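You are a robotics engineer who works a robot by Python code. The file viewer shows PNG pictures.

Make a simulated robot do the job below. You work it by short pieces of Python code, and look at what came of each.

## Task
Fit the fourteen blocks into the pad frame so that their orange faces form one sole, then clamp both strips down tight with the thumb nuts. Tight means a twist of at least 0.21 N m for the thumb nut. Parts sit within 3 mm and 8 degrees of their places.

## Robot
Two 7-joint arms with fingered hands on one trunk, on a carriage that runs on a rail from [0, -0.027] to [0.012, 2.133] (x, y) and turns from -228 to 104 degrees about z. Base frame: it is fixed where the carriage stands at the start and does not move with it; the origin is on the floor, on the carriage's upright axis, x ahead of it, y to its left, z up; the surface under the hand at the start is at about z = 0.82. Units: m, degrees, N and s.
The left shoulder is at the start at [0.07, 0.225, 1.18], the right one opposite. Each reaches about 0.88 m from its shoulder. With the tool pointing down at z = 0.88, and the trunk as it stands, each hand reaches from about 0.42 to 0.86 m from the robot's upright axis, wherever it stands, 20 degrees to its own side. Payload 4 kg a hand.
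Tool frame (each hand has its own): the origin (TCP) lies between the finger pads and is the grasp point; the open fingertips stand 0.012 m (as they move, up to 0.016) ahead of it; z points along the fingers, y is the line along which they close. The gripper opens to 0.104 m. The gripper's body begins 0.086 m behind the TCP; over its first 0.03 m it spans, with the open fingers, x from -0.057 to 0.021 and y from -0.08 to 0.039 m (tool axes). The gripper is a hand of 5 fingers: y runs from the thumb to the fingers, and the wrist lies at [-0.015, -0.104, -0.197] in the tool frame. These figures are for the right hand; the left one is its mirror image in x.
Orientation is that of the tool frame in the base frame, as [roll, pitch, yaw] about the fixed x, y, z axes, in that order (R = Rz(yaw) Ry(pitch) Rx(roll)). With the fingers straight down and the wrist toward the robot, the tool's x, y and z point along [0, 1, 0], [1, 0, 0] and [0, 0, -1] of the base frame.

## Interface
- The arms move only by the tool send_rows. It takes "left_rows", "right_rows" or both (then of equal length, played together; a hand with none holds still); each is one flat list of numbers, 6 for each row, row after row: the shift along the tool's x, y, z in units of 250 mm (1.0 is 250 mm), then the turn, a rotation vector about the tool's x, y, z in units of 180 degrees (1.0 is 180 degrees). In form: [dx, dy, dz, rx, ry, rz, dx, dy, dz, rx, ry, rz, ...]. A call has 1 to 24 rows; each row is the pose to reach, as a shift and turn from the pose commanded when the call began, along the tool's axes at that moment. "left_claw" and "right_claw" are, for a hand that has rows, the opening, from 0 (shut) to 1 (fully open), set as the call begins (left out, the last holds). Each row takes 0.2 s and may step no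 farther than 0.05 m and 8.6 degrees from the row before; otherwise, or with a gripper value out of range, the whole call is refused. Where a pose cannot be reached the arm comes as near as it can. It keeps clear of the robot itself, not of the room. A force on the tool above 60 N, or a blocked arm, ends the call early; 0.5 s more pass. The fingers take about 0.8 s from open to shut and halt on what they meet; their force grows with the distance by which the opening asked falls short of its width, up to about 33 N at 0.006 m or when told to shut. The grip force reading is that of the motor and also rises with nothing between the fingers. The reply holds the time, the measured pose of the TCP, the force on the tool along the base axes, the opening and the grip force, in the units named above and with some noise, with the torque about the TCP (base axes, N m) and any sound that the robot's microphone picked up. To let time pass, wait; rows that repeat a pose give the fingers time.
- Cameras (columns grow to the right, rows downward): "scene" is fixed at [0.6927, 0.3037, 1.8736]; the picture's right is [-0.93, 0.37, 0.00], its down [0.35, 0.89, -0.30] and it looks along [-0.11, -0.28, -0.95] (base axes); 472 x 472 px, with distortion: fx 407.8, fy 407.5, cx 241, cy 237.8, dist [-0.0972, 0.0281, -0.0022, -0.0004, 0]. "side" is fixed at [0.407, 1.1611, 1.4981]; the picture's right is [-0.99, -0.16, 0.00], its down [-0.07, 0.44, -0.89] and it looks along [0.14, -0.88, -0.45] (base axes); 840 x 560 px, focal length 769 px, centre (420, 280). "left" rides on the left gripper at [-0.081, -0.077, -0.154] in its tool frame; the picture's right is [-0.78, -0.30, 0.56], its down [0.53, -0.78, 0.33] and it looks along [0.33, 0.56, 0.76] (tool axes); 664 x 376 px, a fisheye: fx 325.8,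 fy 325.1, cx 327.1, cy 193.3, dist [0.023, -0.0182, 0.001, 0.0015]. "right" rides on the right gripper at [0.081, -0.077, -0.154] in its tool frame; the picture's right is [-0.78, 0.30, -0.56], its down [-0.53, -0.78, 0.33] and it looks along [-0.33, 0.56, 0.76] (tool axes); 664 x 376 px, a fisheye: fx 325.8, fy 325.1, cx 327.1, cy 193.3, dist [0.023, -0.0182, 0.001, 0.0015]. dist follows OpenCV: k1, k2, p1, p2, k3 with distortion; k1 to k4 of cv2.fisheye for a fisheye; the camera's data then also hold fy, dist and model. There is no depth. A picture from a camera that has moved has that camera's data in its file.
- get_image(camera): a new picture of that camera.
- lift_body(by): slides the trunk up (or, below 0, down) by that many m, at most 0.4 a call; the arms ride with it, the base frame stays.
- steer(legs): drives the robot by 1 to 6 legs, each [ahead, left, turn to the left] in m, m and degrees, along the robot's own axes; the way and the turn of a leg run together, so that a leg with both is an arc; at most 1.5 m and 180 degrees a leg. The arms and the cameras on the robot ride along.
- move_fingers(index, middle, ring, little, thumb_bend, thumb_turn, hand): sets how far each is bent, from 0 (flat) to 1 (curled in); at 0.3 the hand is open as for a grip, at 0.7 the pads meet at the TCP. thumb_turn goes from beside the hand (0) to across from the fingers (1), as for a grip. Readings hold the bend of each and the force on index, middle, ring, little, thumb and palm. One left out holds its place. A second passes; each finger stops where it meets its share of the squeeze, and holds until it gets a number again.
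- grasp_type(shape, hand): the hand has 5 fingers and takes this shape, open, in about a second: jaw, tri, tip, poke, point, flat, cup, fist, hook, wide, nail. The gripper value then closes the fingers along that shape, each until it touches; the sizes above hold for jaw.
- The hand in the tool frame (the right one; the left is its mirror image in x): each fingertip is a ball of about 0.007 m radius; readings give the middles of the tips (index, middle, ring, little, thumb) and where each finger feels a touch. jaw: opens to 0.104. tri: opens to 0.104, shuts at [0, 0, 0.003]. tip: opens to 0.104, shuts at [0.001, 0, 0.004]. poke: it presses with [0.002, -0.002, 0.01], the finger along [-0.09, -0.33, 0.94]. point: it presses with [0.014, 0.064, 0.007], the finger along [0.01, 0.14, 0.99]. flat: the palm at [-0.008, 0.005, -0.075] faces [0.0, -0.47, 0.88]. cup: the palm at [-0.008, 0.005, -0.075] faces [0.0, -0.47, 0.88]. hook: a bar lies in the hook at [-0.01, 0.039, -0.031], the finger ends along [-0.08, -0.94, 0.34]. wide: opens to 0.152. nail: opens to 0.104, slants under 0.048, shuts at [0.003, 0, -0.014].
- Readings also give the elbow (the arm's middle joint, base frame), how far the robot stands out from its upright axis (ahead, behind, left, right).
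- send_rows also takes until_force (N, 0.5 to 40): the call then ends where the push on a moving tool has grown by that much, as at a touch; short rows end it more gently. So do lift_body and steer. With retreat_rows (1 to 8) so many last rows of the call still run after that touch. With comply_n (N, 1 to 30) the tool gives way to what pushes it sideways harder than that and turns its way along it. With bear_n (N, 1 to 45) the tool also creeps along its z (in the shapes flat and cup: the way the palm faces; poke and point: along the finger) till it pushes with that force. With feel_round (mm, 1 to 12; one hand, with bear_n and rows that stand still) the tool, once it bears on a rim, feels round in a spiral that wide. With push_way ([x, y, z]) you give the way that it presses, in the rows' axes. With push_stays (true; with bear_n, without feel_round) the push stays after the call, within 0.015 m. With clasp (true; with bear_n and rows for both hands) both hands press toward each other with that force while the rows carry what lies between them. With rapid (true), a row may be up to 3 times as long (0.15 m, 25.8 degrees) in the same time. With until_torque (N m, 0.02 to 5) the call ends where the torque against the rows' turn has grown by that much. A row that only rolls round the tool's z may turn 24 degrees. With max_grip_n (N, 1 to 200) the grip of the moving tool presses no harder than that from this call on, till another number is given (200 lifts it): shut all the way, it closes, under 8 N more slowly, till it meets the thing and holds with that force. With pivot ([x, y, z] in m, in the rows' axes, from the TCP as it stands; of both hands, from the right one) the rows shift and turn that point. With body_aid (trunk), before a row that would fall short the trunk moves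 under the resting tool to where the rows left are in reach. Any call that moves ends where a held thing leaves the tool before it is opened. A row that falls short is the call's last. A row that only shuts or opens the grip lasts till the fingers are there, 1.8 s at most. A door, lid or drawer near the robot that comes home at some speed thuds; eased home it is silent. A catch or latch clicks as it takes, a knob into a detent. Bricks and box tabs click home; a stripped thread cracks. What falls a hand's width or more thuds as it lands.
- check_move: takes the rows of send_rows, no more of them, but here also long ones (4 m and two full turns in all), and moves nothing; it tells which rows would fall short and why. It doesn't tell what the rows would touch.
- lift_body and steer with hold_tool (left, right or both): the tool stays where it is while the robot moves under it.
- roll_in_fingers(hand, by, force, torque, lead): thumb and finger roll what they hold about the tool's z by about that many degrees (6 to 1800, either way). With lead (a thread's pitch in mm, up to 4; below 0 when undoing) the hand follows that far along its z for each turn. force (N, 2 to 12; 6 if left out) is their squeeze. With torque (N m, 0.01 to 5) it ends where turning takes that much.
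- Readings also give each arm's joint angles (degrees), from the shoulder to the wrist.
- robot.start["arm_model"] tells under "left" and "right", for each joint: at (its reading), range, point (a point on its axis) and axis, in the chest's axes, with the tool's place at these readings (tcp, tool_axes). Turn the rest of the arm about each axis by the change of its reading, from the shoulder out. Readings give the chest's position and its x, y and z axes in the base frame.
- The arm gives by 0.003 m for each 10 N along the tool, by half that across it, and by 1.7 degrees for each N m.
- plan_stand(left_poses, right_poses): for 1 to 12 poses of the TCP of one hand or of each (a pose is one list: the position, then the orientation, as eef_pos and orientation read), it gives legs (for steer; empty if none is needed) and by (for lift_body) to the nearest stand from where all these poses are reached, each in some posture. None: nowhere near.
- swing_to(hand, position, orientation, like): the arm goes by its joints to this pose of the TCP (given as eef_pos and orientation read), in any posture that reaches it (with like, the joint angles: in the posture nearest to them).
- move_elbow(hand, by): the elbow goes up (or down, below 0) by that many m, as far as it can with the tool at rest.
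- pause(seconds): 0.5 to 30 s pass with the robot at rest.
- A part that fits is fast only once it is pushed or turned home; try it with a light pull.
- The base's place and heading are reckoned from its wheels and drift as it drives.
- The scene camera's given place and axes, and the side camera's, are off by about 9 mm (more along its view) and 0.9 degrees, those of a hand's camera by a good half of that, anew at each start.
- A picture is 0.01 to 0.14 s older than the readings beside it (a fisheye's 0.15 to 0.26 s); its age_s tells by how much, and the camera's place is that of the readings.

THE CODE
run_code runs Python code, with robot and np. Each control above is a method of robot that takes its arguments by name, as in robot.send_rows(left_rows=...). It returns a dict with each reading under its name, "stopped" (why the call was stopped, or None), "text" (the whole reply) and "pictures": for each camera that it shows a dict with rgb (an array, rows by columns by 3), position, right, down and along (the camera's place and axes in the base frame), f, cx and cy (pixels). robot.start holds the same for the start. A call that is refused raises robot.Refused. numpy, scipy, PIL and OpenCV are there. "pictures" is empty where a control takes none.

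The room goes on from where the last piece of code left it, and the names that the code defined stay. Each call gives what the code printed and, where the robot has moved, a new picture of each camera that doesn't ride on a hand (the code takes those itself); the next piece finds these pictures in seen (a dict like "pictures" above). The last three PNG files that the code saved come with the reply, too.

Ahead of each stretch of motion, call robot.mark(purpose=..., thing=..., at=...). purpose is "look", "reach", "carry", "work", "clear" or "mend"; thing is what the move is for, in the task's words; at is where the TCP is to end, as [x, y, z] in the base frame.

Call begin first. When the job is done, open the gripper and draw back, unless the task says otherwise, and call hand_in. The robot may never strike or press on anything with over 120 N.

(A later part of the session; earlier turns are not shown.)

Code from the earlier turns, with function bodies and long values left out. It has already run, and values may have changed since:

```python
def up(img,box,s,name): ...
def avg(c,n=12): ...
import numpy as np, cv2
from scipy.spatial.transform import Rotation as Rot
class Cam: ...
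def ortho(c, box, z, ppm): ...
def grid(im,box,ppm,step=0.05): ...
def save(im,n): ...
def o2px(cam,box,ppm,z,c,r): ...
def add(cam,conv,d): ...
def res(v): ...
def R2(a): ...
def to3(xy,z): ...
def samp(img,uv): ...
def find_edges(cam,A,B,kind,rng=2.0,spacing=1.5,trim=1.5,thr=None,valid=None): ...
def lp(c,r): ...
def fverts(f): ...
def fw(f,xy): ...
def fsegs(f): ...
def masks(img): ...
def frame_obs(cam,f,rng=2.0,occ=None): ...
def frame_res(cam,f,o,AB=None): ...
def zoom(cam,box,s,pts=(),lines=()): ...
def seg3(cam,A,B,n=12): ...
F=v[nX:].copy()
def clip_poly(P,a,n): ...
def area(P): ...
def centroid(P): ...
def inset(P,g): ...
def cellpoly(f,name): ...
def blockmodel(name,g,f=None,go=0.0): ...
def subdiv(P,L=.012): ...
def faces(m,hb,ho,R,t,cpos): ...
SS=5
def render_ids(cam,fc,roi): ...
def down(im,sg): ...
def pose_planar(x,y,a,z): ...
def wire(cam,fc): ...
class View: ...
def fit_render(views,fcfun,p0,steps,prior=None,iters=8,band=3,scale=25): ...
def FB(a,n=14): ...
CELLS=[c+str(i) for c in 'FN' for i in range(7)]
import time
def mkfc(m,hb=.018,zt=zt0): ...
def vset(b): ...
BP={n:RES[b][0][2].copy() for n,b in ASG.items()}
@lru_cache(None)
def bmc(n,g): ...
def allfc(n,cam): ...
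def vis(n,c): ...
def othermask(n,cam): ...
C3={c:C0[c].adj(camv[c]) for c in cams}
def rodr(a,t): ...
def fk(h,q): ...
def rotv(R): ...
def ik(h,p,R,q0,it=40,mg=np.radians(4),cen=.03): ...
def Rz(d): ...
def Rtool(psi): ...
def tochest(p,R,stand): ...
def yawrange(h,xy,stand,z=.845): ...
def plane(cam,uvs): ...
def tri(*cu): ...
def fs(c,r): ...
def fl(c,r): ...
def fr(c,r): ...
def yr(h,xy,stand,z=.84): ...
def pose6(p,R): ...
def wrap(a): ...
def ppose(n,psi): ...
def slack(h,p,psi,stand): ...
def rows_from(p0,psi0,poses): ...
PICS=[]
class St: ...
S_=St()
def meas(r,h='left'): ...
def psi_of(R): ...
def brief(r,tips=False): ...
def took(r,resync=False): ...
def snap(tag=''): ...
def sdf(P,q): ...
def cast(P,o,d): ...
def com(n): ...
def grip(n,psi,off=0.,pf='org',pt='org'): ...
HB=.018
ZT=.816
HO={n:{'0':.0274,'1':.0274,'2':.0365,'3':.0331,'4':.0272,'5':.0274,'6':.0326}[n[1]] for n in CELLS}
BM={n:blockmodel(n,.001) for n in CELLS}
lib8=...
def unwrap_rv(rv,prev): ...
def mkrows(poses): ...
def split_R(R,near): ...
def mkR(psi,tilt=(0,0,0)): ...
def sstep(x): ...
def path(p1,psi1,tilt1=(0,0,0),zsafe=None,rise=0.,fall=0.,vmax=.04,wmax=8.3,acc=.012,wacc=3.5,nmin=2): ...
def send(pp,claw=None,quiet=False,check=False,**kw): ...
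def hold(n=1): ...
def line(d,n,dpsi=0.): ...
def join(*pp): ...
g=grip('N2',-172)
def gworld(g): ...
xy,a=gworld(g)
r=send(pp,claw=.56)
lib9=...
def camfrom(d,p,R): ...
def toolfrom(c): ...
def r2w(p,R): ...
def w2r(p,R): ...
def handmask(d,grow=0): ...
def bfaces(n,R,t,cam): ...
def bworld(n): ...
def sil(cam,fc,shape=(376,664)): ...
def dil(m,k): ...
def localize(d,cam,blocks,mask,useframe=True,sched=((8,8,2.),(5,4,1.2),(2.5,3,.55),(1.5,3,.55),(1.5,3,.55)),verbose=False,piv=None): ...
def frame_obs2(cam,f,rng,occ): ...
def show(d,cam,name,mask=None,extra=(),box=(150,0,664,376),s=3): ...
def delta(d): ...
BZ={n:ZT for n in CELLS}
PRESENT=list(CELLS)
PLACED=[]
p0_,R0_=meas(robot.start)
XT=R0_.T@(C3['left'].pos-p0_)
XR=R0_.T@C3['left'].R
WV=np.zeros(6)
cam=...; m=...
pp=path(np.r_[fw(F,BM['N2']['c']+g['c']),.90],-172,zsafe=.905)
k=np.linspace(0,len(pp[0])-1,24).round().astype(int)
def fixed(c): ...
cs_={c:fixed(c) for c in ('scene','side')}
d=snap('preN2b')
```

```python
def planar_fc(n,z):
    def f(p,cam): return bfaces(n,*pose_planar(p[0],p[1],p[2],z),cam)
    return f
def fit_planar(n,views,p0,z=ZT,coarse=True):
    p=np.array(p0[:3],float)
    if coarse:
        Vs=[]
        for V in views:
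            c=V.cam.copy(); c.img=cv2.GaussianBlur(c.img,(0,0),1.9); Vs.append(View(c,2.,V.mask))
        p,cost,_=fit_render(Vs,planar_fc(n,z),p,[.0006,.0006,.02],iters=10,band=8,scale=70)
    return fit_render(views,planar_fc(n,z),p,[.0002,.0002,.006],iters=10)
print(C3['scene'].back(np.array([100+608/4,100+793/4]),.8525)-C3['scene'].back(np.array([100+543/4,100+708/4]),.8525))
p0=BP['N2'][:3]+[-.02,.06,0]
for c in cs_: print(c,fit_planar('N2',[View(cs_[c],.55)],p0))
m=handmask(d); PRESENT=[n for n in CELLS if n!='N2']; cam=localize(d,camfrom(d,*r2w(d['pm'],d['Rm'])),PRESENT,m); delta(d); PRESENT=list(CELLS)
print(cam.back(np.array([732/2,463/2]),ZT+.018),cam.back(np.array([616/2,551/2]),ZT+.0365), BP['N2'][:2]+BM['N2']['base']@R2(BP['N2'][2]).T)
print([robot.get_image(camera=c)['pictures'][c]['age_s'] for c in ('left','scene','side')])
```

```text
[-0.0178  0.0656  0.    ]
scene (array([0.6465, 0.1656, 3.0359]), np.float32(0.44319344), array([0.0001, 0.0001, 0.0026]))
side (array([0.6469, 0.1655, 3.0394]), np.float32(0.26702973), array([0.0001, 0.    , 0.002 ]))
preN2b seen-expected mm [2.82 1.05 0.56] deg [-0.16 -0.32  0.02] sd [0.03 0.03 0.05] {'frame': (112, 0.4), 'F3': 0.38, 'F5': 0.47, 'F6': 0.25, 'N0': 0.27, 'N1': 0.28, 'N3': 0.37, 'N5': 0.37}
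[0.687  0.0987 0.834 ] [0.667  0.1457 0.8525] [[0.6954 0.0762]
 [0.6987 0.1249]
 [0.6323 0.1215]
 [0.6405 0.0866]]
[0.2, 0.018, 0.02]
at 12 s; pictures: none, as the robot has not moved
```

```python
lib10=r'''
from scipy.spatial import cKDTree
def projJ(cam,X):
    u=cam.proj(X); return u,np.stack([(cam.proj(X+np.eye(3)[k]*1e-5)-u)/1e-5 for k in range(3)],-1)
def skew(v):
    K=np.zeros(v.shape[:-1]+(3,3)); K[...,0,1]=-v[...,2];K[...,0,2]=v[...,1];K[...,1,0]=v[...,2];K[...,1,2]=-v[...,0];K[...,2,0]=-v[...,1];K[...,2,1]=v[...,0]; return K
def lin(cam,fc,mask,piv,sg=.55,band=3,scale=25,bgcol=None):
    """H,g for a rigid move (shift, turn about piv) of the faces, in the axes of cam's frame"""
    uv=cam.proj(np.concatenate([X for _,X in fc])); H,W=cam.img.shape[:2]
    x0,y0=np.maximum(np.floor(uv.min(0)).astype(int)-band-4,0); x1,y1=np.minimum(np.ceil(uv.max(0)).astype(int)+band+5,[W,H])
    if x1-x0<12 or y1-y0<12: return None
    roi=(x0,y0,x1,y1); ids=render_ids(cam,fc,roi); I=cam.img[y0:y1,x0:x1].astype(np.float32)
    if sg>.7: I=cv2.GaussianBlur(I,(0,0),np.sqrt(sg*sg-.3))
    small=ids[SS//2::SS,SS//2::SS]; k=cv2.getStructuringElement(cv2.MORPH_ELLIPSE,(2*band+1,2*band+1))
    sel=cv2.dilate(small,k)!=cv2.erode(small,k); sel[[0,-1]]=False; sel[:,[0,-1]]=False
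    mk=mask[y0:y1,x0:x1] if mask is not None else np.ones_like(sel); sel&=mk
    if sel.sum()<60: return None
    us=np.unique(small); 
    Bs=np.stack([cv2.GaussianBlur(cv2.resize((ids==u).astype(np.uint8)*250,(x1-x0,y1-y0),interpolation=cv2.INTER_AREA).astype(np.float32)/250,(0,0),sg) for u in us],-1); Bs/=Bs.sum(-1,keepdims=True)+1e-6
    A=Bs[sel]; Y=I[sel]; w=np.ones(len(A))
    pri=np.array([[150,135,110] if u==0 else [62,57,57] if u==1 else [235,115,55] if u==2 else [30,27,27] if u<7 else [165,70,25] for u in us],float)
    for it in range(4):
        col=np.linalg.solve((A*w[:,None]).T@A+.5*np.eye(len(us)),(A*w[:,None]).T@Y+.5*pri); e=np.linalg.norm(A@col-Y,axis=1); w=1/(1+(e/25)**2)
    M=Bs@col.astype(np.float32); gx=(np.roll(Bs,-1,1)-np.roll(Bs,1,1))[sel]/2; gy=(np.roll(Bs,-1,0)-np.roll(Bs,1,0))[sel]/2
    Gx=gx@col; Gy=gy@col; bg=None
    if us[0]==0:
        # the background's colour is taken from just outside the outline
        out=(small==0); ring=out&~dil(~out,1 if sg<.7 else int(1.5*sg))&mk
        if sg>.7: ring&=~dil(~out,band-2)
        den=cv2.GaussianBlur(ring.astype(np.float32),(0,0),1.3 if sg<.7 else 4)+1e-3
        bg=cv2.GaussianBlur((I-col[0])*ring[...,None],(0,0),1.3 if sg<.7 else 4)/den[...,None]
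        M=M+Bs[...,:1]*bg; Gx=Gx+gx[:,:1]*bg[sel]; Gy=Gy+gy[:,:1]*bg[sel]
    r=(M-I)[sel]; e=np.linalg.norm(r,axis=1); w=1/(1+(e/scale)**2)
    E=np.concatenate([(X[:,None]+(np.roll(X,-1,0)-X)[:,None]*np.linspace(0,1,8,endpoint=False)[None,:,None]).reshape(-1,3) for _,X in fc])
    u,Ju=projJ(cam,E); q=np.round(((u-[x0,y0])+.5)*SS-.5).astype(int); ok=(q[:,0]>2)&(q[:,1]>2)&(q[:,0]<ids.shape[1]-3)&(q[:,1]<ids.shape[0]-3); q[~ok]=3
    ok&=(ids[q[:,1]-2,q[:,0]]!=ids[q[:,1]+2,q[:,0]])|(ids[q[:,1],q[:,0]-2]!=ids[q[:,1],q[:,0]+2])
    if ok.sum()<5: return None
    E,u,Ju=E[ok],u[ok],Ju[ok]; yy,xx=np.nonzero(sel); j=cKDTree(u).query(np.c_[xx+x0,yy+y0])[1]
    Jp=np.concatenate([Ju,-Ju@skew(E-piv)],-1)[j]
    J=-(Gx[:,:,None]*Jp[:,None,0]+Gy[:,:,None]*Jp[:,None,1])
    # no single high-contrast edge may dominate
    gm=np.linalg.norm(Gx,axis=1)**2+np.linalg.norm(Gy,axis=1)**2; w=w/(1+gm/60**2)
    Jw=J*w[:,None,None]
    return np.einsum('nck,ncl->kl',Jw,J)/1000,np.einsum('nck,nc->k',Jw,r)/1000,float(np.log1p((e/25)**2).mean()),int(sel.sum())
SCHED=[(8,9,2.5)]*4+[(4,5,1.2)]*3+[(2.,3,.55)]*7
def localize(d,cam,blocks,mask,useframe=True,sched=SCHED,verbose=False):
    cam=cam.copy(); piv=toolfrom(cam)[0]; tot=np.zeros(6); AB=fsegs(F)
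    def mv(cam,v):
        c=cam.copy(); Q=Rot.from_rotvec(v[3:]).as_matrix(); c.pos=piv+Q@(cam.pos-piv)+v[:3]; c.R=Q@cam.R; return c
    for it,(rng,band,sg) in enumerate(sched):
        FC={n:bfaces(n,*bworld(n),cam) for n in PRESENT}; sils={n:sil(cam,FC[n]) for n in PRESENT}; ssum=sum(sils.values()) if sils else np.zeros(mask.shape,np.uint8)
        free=mask&~dil(ssum>0,3); Hs=np.zeros((6,6)); g=np.zeros(6); cost={}
        occ=lambda X,uv: free[np.clip(uv[:,1].round().astype(int),0,375),np.clip(uv[:,0].round().astype(int),0,663)]
        if it%2==0 or it==0: o=frame_obs2(cam,F,rng,occ) if useframe else np.zeros((0,6))
        if len(o):
            r=frame_res(cam,F,o,AB)/.5; w=1/(1+(r/max(1,rng*.6))**2); J=np.array([(frame_res(mv(cam,np.eye(6)[k]*1e-5),F,o,AB)/.5-r)/1e-5 for k in range(6)]).T
            Hs+=(J*w[:,None]).T@J; g+=(J*w[:,None]).T@r; cost['frame']=(len(r),round(float(np.median(np.abs(r))*.5),2))
        for n in blocks:
            if (sils[n].astype(bool)&mask).sum()<400: continue
            L=lin(cam,FC[n],mask&~dil((ssum-sils[n])>0,2),piv,sg,band,25 if sg<.7 else 60)
            if L is None: continue
            Hs+=L[0]; g-=L[1]; cost[n]=round(L[2],2)
        W=1/np.array([.004]*3+[.012]*3)**2; Hs+=np.diag(W); g+=W*tot
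        dv=-np.linalg.solve(Hs,g); cam=mv(cam,dv); tot+=dv
        if verbose: print(rng,(dv[:3]*1000).round(2),np.degrees(dv[3:]).round(2),cost)
    d['loc']=cam; d['fo']=o; d['cost']=cost; d['sd']=np.sqrt(np.diag(np.linalg.inv(Hs)))
    return cam
def fit_block(n,views,R,t,sd,sched=SCHED,verbose=False):
    "views: (cam,mask); sd: prior for shift and turn"
    R=R.copy(); t=t.copy(); tot=np.zeros(6); W=1/np.asarray(sd,float)**2; cen=np.array([0,0,.02])
    for rng,band,sg in sched:
        Hs=np.diag(W); g=W*tot; piv=t+R@cen; cost=[]
        for cam,mask in views:
            L=lin(cam,bfaces(n,R,t,cam),mask,piv,sg,band,25 if sg<.7 else 60)
            if L is not None: Hs=Hs+L[0]; g=g+L[1]; cost.append(round(L[2],2))
        dv=-np.linalg.solve(Hs,g); tot+=dv; R=Rot.from_rotvec(dv[3:]).as_matrix()@R; t=piv+dv[:3]-R@cen
        if verbose: print(rng,(dv[:3]*1000).round(2),np.degrees(dv[3:]).round(2),cost)
    return R,t,cost,np.sqrt(np.diag(np.linalg.inv(Hs)))
'''
open('lib10.py','w').write(lib10); exec(lib10)
PRESENT=[n for n in CELLS if n!='N2']; t0=time.time()
m=handmask(d); m[225:325,300:392]=False
cam=localize(d,camfrom(d,*r2w(d['pm'],d['Rm'])),PRESENT,m,verbose=True); delta(d); print(time.time()-t0)
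PRESENT=list(CELLS)
d0=PICS[0]; localize(d0,camfrom(d0,*r2w(d0['pm'],d0['Rm'])),PRESENT,handmask(d0)); delta(d0)
BP['N2'][:3]=[.6468,.1655,3.039]
```

```text
8 [ 1.14  1.4  -1.58] [-0.67 -0.68 -0.09] {'frame': (120, 5.52), 'F3': 0.86, 'F5': 0.71, 'F6': 0.49, 'N0': 0.58, 'N1': 0.77, 'N3': 0.94, 'N5': 0.64}
8 [ 0.72  0.24 -0.14] [-0.09 -0.3   0.01] {'frame': (120, 2.97), 'F3': 0.7, 'F5': 0.42, 'F6': 0.23, 'N0': 0.19, 'N1': 0.46, 'N3': 0.71, 'N5': 0.4}
8 [ 0.51 -0.12  0.68] [0.13 0.12 0.01] {'frame': (112, 1.38), 'F3': 0.49, 'F5': 0.24, 'F6': 0.12, 'N0': 0.05, 'N1': 0.23, 'N3': 0.49, 'N5': 0.23}
8 [ 0.2  -0.18  0.55] [0.12 0.12 0.02] {'frame': (112, 0.65), 'F3': 0.33, 'F5': 0.18, 'F6': 0.11, 'N0': 0.05, 'N1': 0.17, 'N3': 0.38, 'N5': 0.17}
4 [ 0.11 -0.15  0.9 ] [0.19 0.32 0.04] {'frame': (109, 0.44), 'F3': 0.34, 'F5': 0.23, 'F6': 0.2, 'N0': 0.17, 'N1': 0.19, 'N3': 0.24, 'N5': 0.19}
4 [ 0.01 -0.05  0.25] [0.06 0.07 0.02] {'frame': (109, 0.6), 'F3': 0.25, 'F5': 0.22, 'F6': 0.13, 'N0': 0.11, 'N1': 0.17, 'N3': 0.22, 'N5': 0.19}
4 [0.01 0.   0.1 ] [0.02 0.03 0.  ] {'frame': (112, 0.65), 'F3': 0.21, 'F5': 0.22, 'F6': 0.12, 'N0': 0.12, 'N1': 0.16, 'N3': 0.21, 'N5': 0.19}
2.0 [0.1  0.01 0.11] [ 0.02  0.08 -0.01] {'frame': (112, 0.67), 'F3': 0.26, 'F5': 0.42, 'F6': 0.25, 'N0': 0.25, 'N1': 0.29, 'N3': 0.31, 'N5': 0.33}
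2.0 [ 0.04 -0.    0.06] [ 0.02  0.03 -0.  ] {'frame': (111, 0.63), 'F3': 0.29, 'F5': 0.43, 'F6': 0.24, 'N0': 0.24, 'N1': 0.27, 'N3': 0.31, 'N5': 0.34}
2.0 [0.03 0.   0.04] [ 0.01  0.02 -0.  ] {'frame': (111, 0.6), 'F3': 0.29, 'F5': 0.43, 'F6': 0.24, 'N0': 0.23, 'N1': 0.28, 'N3': 0.31, 'N5': 0.34}
2.0 [0.02 0.   0.03] [ 0.    0.02 -0.  ] {'frame': (110, 0.6), 'F3': 0.29, 'F5': 0.44, 'F6': 0.24, 'N0': 0.23, 'N1': 0.27, 'N3': 0.31, 'N5': 0.34}
2.0 [0.02 0.   0.03] [ 0.    0.01 -0.  ] {'frame': (110, 0.59), 'F3': 0.29, 'F5': 0.44, 'F6': 0.24, 'N0': 0.23, 'N1': 0.28, 'N3': 0.31, 'N5': 0.34}
2.0 [0.02 0.   0.02] [ 0.    0.01 -0.  ] {'frame': (110, 0.57), 'F3': 0.29, 'F5': 0.44, 'F6': 0.24, 'N0': 0.23, 'N1': 0.27, 'N3': 0.31, 'N5': 0.34}
2.0 [ 0. -0. -0.] [ 0.  0. -0.] {'frame': (110, 0.56), 'F3': 0.29, 'F5': 0.44, 'F6': 0.23, 'N0': 0.23, 'N1': 0.27, 'N3': 0.31, 'N5': 0.34}
preN2b seen-expected mm [2.94 1.18 1.04] deg [-0.18 -0.14 -0.02] sd [0.05 0.04 0.09] {'frame': (110, 0.56), 'F3': 0.29, 'F5': 0.44, 'F6': 0.23, 'N0': 0.23, 'N1': 0.27, 'N3': 0.31, 'N5': 0.34}
2.6080245971679688
start seen-expected mm [1.71 0.69 1.47] deg [-0.07 -0.01 -0.03] sd [0.22 0.15 0.12] {'frame': (299, 0.12), 'F0': 0.31, 'F1': 0.93, 'F2': 0.19, 'F3': 0.18, 'F4': 0.16, 'F5': 0.19, 'F6': 0.15, 'N0': 0.16, 'N1': 0.16, 'N2': 0.17, 'N3': 0.18, 'N4': 0.18, 'N5': 0.16}
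at 12 s; pictures: none, as the robot has not moved
```

```python
def tipcircles(d,r=.007):
    c=camfrom(d,np.zeros(3),np.eye(3)); L=[]
    for T in d['tips'][[0,1,4]]:
        v=T-c.pos; v/=np.linalg.norm(v); a=np.cross(v,[0,0,1]); a/=np.linalg.norm(a); b=np.cross(v,a); t=np.linspace(0,2*np.pi,40)[:,None]
        L.append((c.proj(T+r*(np.cos(t)*a+np.sin(t)*b)),(255,255,0)))
    return L
def gam(cam,g=.6): c=cam.copy(); c.img=(255*(cam.img/255.)**g).astype(np.uint8); return c
save(zoom(gam(d['cam']),(250,150,400,360),7,[],tipcircles(d)),'a.png')
save(zoom(gam(cs_['side']),(320,270,420,340),14),'b.png')
```

```text
at 12 s; pictures: a.png, b.png
```

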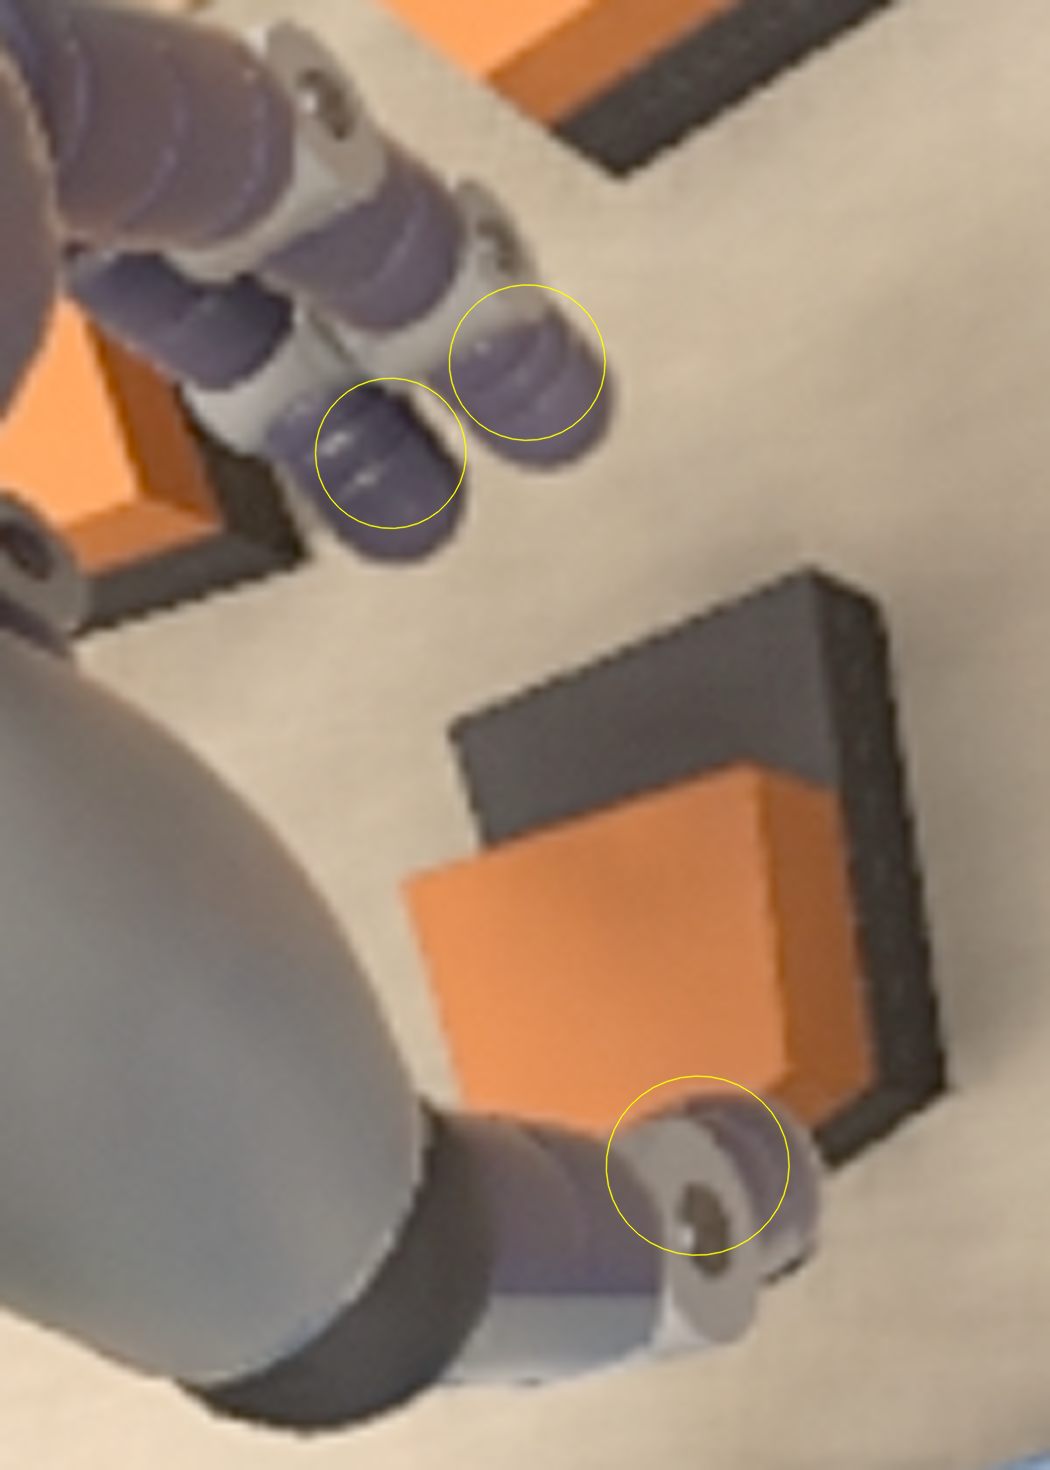

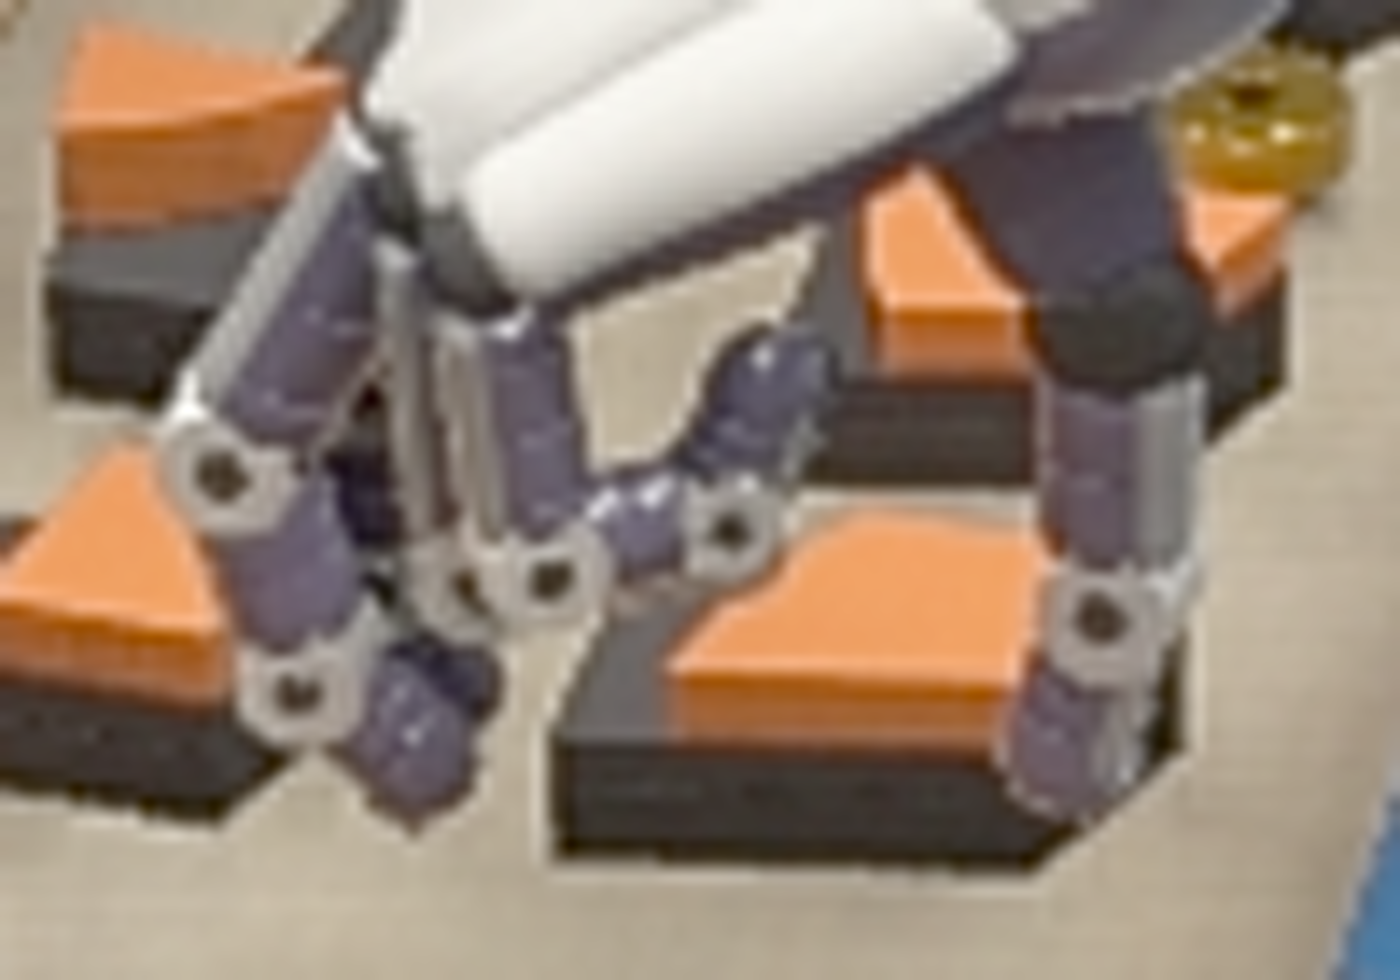

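```python
XT=XT+[0,.0024,-.0018]; WV[:3]=[.0005,.0012,-.0008]
xy,a=gworld(g); print(xy,a)
robot.mark(purpose='reach',thing='block for the third near cell from the heel',at=[float(xy[0]),float(xy[1]),0.849])
p,R=w2r(np.r_[xy,.874],Rtool(a))
r=send(path(p,a))
d=snap('preN2c'); m=handmask(d,2)
cam=localize(d,camfrom(d,*r2w(d['pm'],d['Rm'])),[n for n in PRESENT if n!='N2'],m); delta(d)
R,t,cost,sd=fit_block('N2',[(cam,m)],*bworld('N2'),[.003,.003,.0003,.001,.001,.05]); print(t,Rot.from_matrix(R).as_euler('xyz',degrees=True),cost,sd)
show(d,cam,'a.png',m)
```

```text
[0.6352 0.1664] 2.1218739402571885
t 13.3 stop None pos [0.6355, 0.1661, 0.8747] ori [180.0, 0.0, 92.1] F [-0.1, -0.2, 0.9] gap 0.058 grip 0.1 ff [0.0, 0.0, 0.0, 0.0, 0.0, 0.1] q [59.6, 96.8, -98.8, 116.0, 26.4, -48.3, 97.5]
    left joints allow a turn about the tool's z of: [30.0, -110.0]
preN2c seen-expected mm [-0.35 -2.16  0.78] deg [-0.08 -0.03 -0.01] sd [0.04 0.04 0.05] {'frame': (141, 0.23), 'F1': 0.44, 'F3': 0.2, 'F5': 0.32, 'F6': 0.16, 'N1': 0.27, 'N3': 0.21, 'N5': 0.33}
[0.6525 0.1613 0.8154] [ -0.0071   0.0044 172.3306] [0.72] [0.0001 0.0001 0.0002 0.001  0.001  0.0037]
at 13 s; pictures: scene, side, a.png
```

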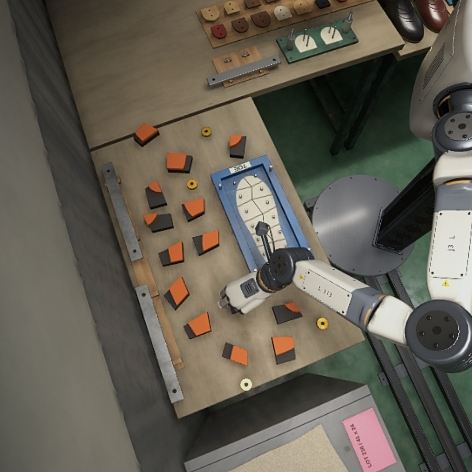

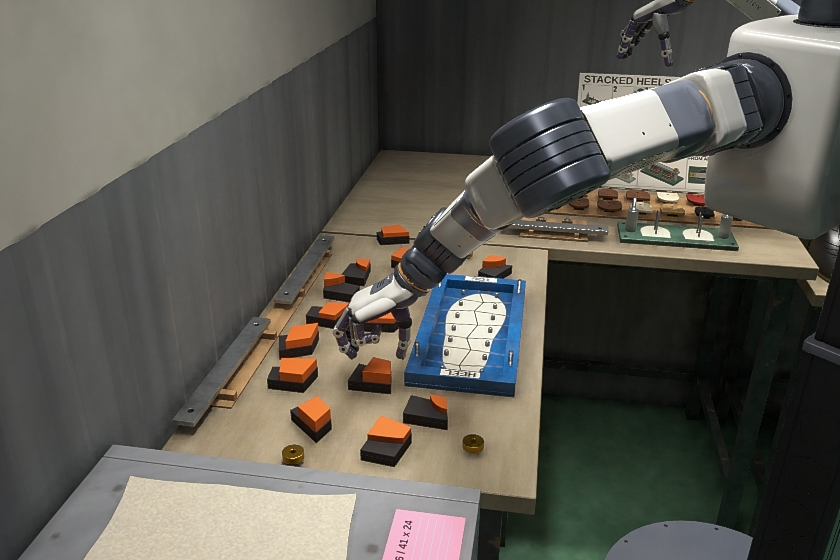

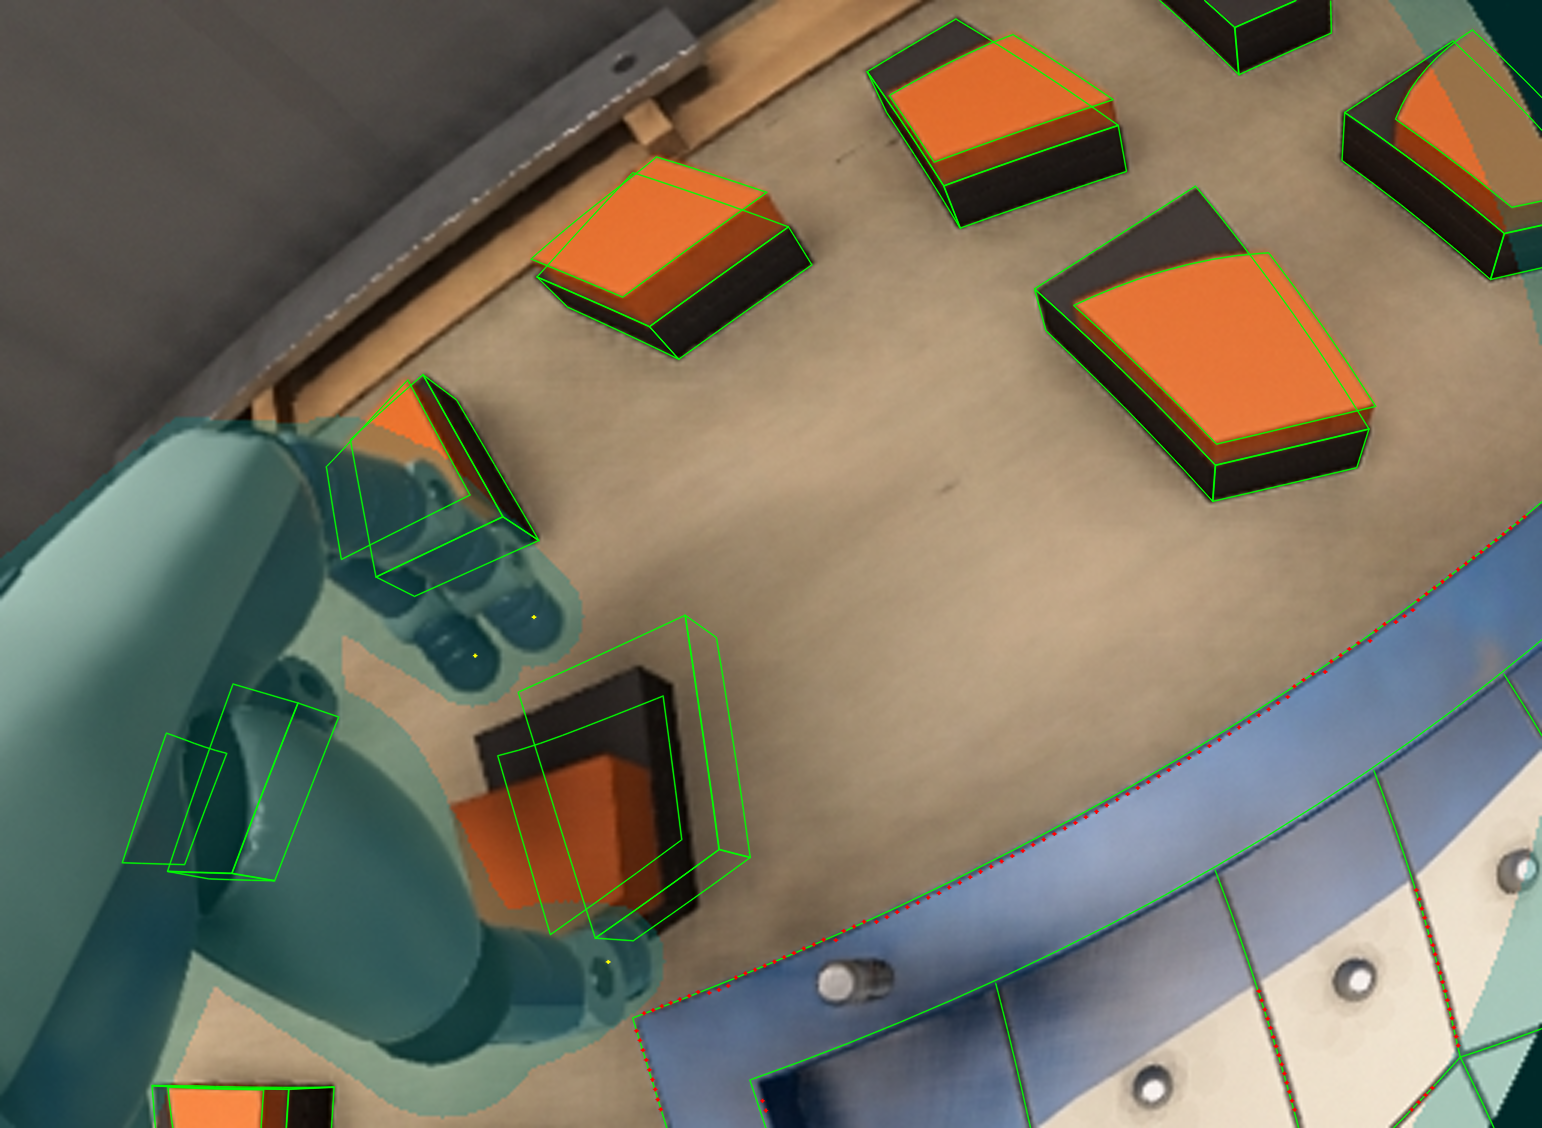

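```python
cs_={c:fixed(c) for c in ('scene','side')}
def guess_shift(n,cam,uv,corner,z):
    X=cam.back(np.array(uv,float),z); return X[:2]
BP['N2'][:3]=[.6415,.183,3.03]
d=snap('preN2d'); m=handmask(d,2)
cam=localize(d,camfrom(d,*r2w(d['pm'],d['Rm'])),[n for n in PRESENT if n!='N2'],m); delta(d)
for V in ([(cam,m)],[(cs_['side'],None)]):
    R,t,cost,sd=fit_block('N2',V,*bworld('N2'),[.01,.01,.0002,.001,.001,.1]); print(t,Rot.from_matrix(R).as_euler('xyz',degrees=True),cost,sd)
BP['N2'][:3]=[t[0],t[1],np.arctan2(R[1,0],R[0,0])]
show(d,cam,'a.png',m)
save(zoom(cs_['side'],(300,290,440,420),9,[],wire(cs_['side'],bfaces('N2',*bworld('N2'),cs_['side']))),'b.png')
print(S_.p,S_.r['left_eef_pos'],d['cam'].pos,d['Rm'].T@(d['cam'].pos-d['pm']))
```

```text
preN2d seen-expected mm [-0.36 -2.16  0.8 ] deg [-0.08 -0.03 -0.  ] sd [0.04 0.04 0.05] {'frame': (141, 0.24), 'F1': 0.43, 'F3': 0.19, 'F5': 0.32, 'F6': 0.16, 'N1': 0.27, 'N3': 0.21, 'N5': 0.33}
[0.6413 0.1811 0.8164] [ -0.0111   0.0641 173.2983] [0.21] [0.0001 0.0001 0.0002 0.0009 0.0009 0.0023]
[0.6412 0.1826 0.816 ] [  0.0022   0.0049 173.7639] [0.3] [0.0002 0.0003 0.0002 0.001  0.001  0.007 ]
[0.6347 0.1652 0.8748] [0.6355, 0.1661, 0.8747] [0.5602 0.0834 1.0299] [-0.0799 -0.0783 -0.1552]
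at 13 s; pictures: a.png, b.png
```

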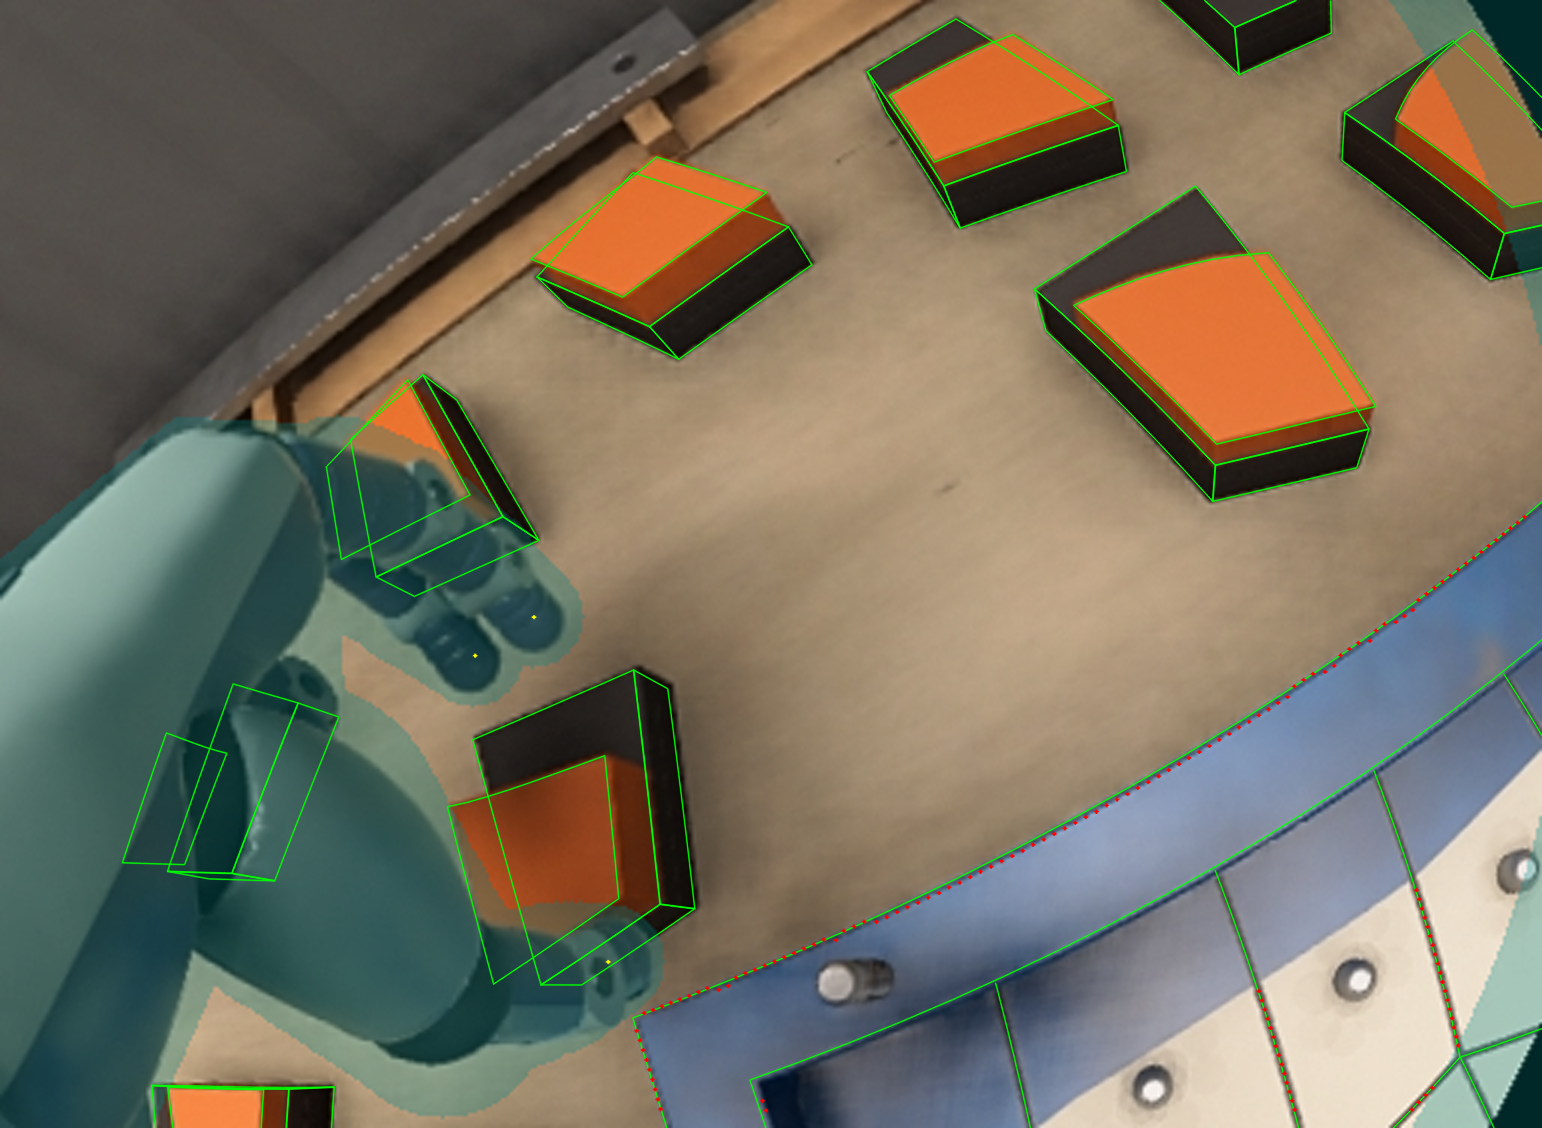

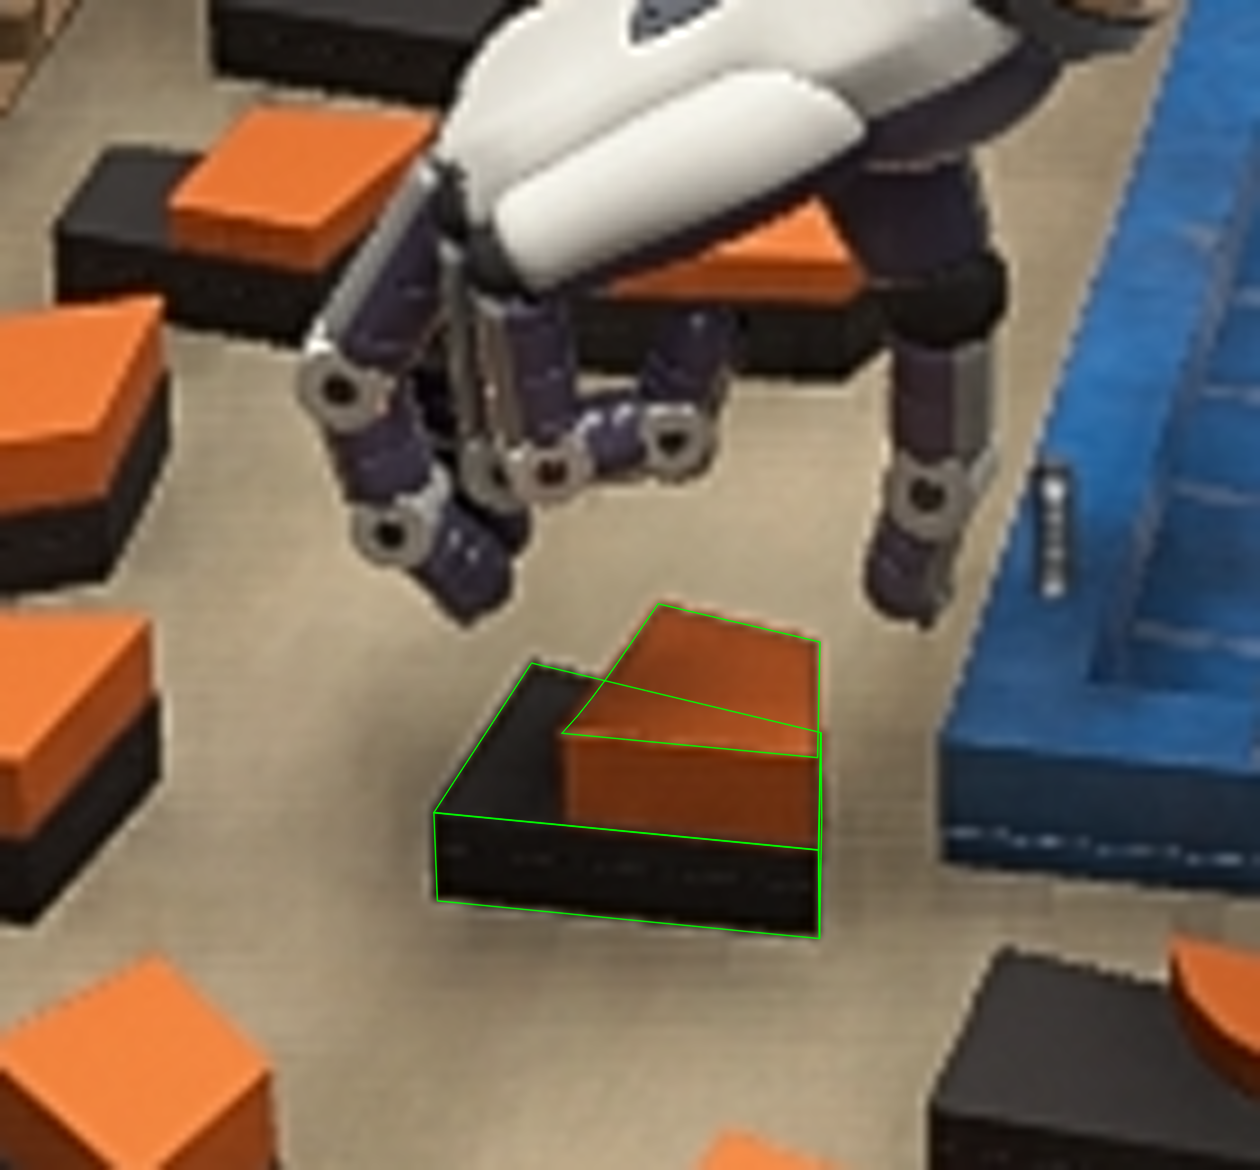

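```python
BP['N2'][:3]=[.6413,.1813,np.radians(173.4)]
xy,a=gworld(g); WV[:3]=[.0003,0,0]
robot.mark(purpose='reach',thing='block for the third near cell from the heel',at=[float(xy[0]),float(xy[1]),0.85])
p,R=w2r(np.r_[xy+[.001,0],ZT+.031+.0035],Rtool(a))
r=send(path(p,a,fall=.018,vmax=.01,acc=.004),claw=.45,until_force=5)
d=snap('atN2'); m=handmask(d,2); brief(r,True)
cam=localize(d,camfrom(d,*r2w(d['pm'],d['Rm'])),[n for n in PRESENT if n!='N2'],m); delta(d)
R,t,cost,sd=fit_block('N2',[(cam,m)],*bworld('N2'),[.003,.003,.0003,.001,.001,.05]); print(t,Rot.from_matrix(R).as_euler('xyz',degrees=True),cost,sd)
show(d,cam,'a.png',None,tipcircles(d))
cs_={c:fixed(c) for c in ('scene','side')}
save(zoom(gam(cs_['side']),(320,310,430,410),11),'b.png')
```

```text
t 15.3 stop None pos [0.6318, 0.1819, 0.8511] ori [180.0, 0.0, 91.6] F [-0.2, 0.1, 0.1] gap 0.0474 grip 0.1 ff [0.0, 0.1, 0.0, 0.0, 0.1, 0.0] q [60.2, 96.5, -103.8, 113.9, 21.7, -44.7, 101.1]
    left joints allow a turn about the tool's z of: [40.0, -110.0]
t 15.3 stop None pos [0.6318, 0.1819, 0.8511] ori [180.0, 0.0, 91.6] F [-0.2, 0.1, 0.1] gap 0.0474 grip 0.1 ff [0.0, 0.1, 0.0, 0.0, 0.1, 0.0] q [60.2, 96.5, -103.8, 113.9, 21.7, -44.7, 101.1]
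   tips [[-0.0086, 0.031, 0.0048], [0.0079, 0.0309, 0.0031], [0.0256, -0.007, -0.0555], [0.037, -0.0078, -0.0613], [0.0001, -0.0307, 0.0031]] bend [0.52, 0.52, 0.95, 0.96, 0.51, 1.0]
    left joints allow a turn about the tool's z of: [40.0, -110.0]
atN2 seen-expected mm [-1.83  1.09  1.46] deg [-0.1   0.06 -0.03] sd [0.03 0.03 0.05] {'frame': (142, 0.13), 'F1': 0.43, 'F3': 0.29, 'F5': 0.36, 'N1': 0.3, 'N3': 0.22, 'N5': 0.28}
[0.6411 0.1811 0.8167] [  0.0025   0.0023 173.349 ] [0.39] [0.0001 0.0001 0.0002 0.0009 0.0009 0.002 ]
at 15 s; pictures: scene, side, a.png, b.png
```

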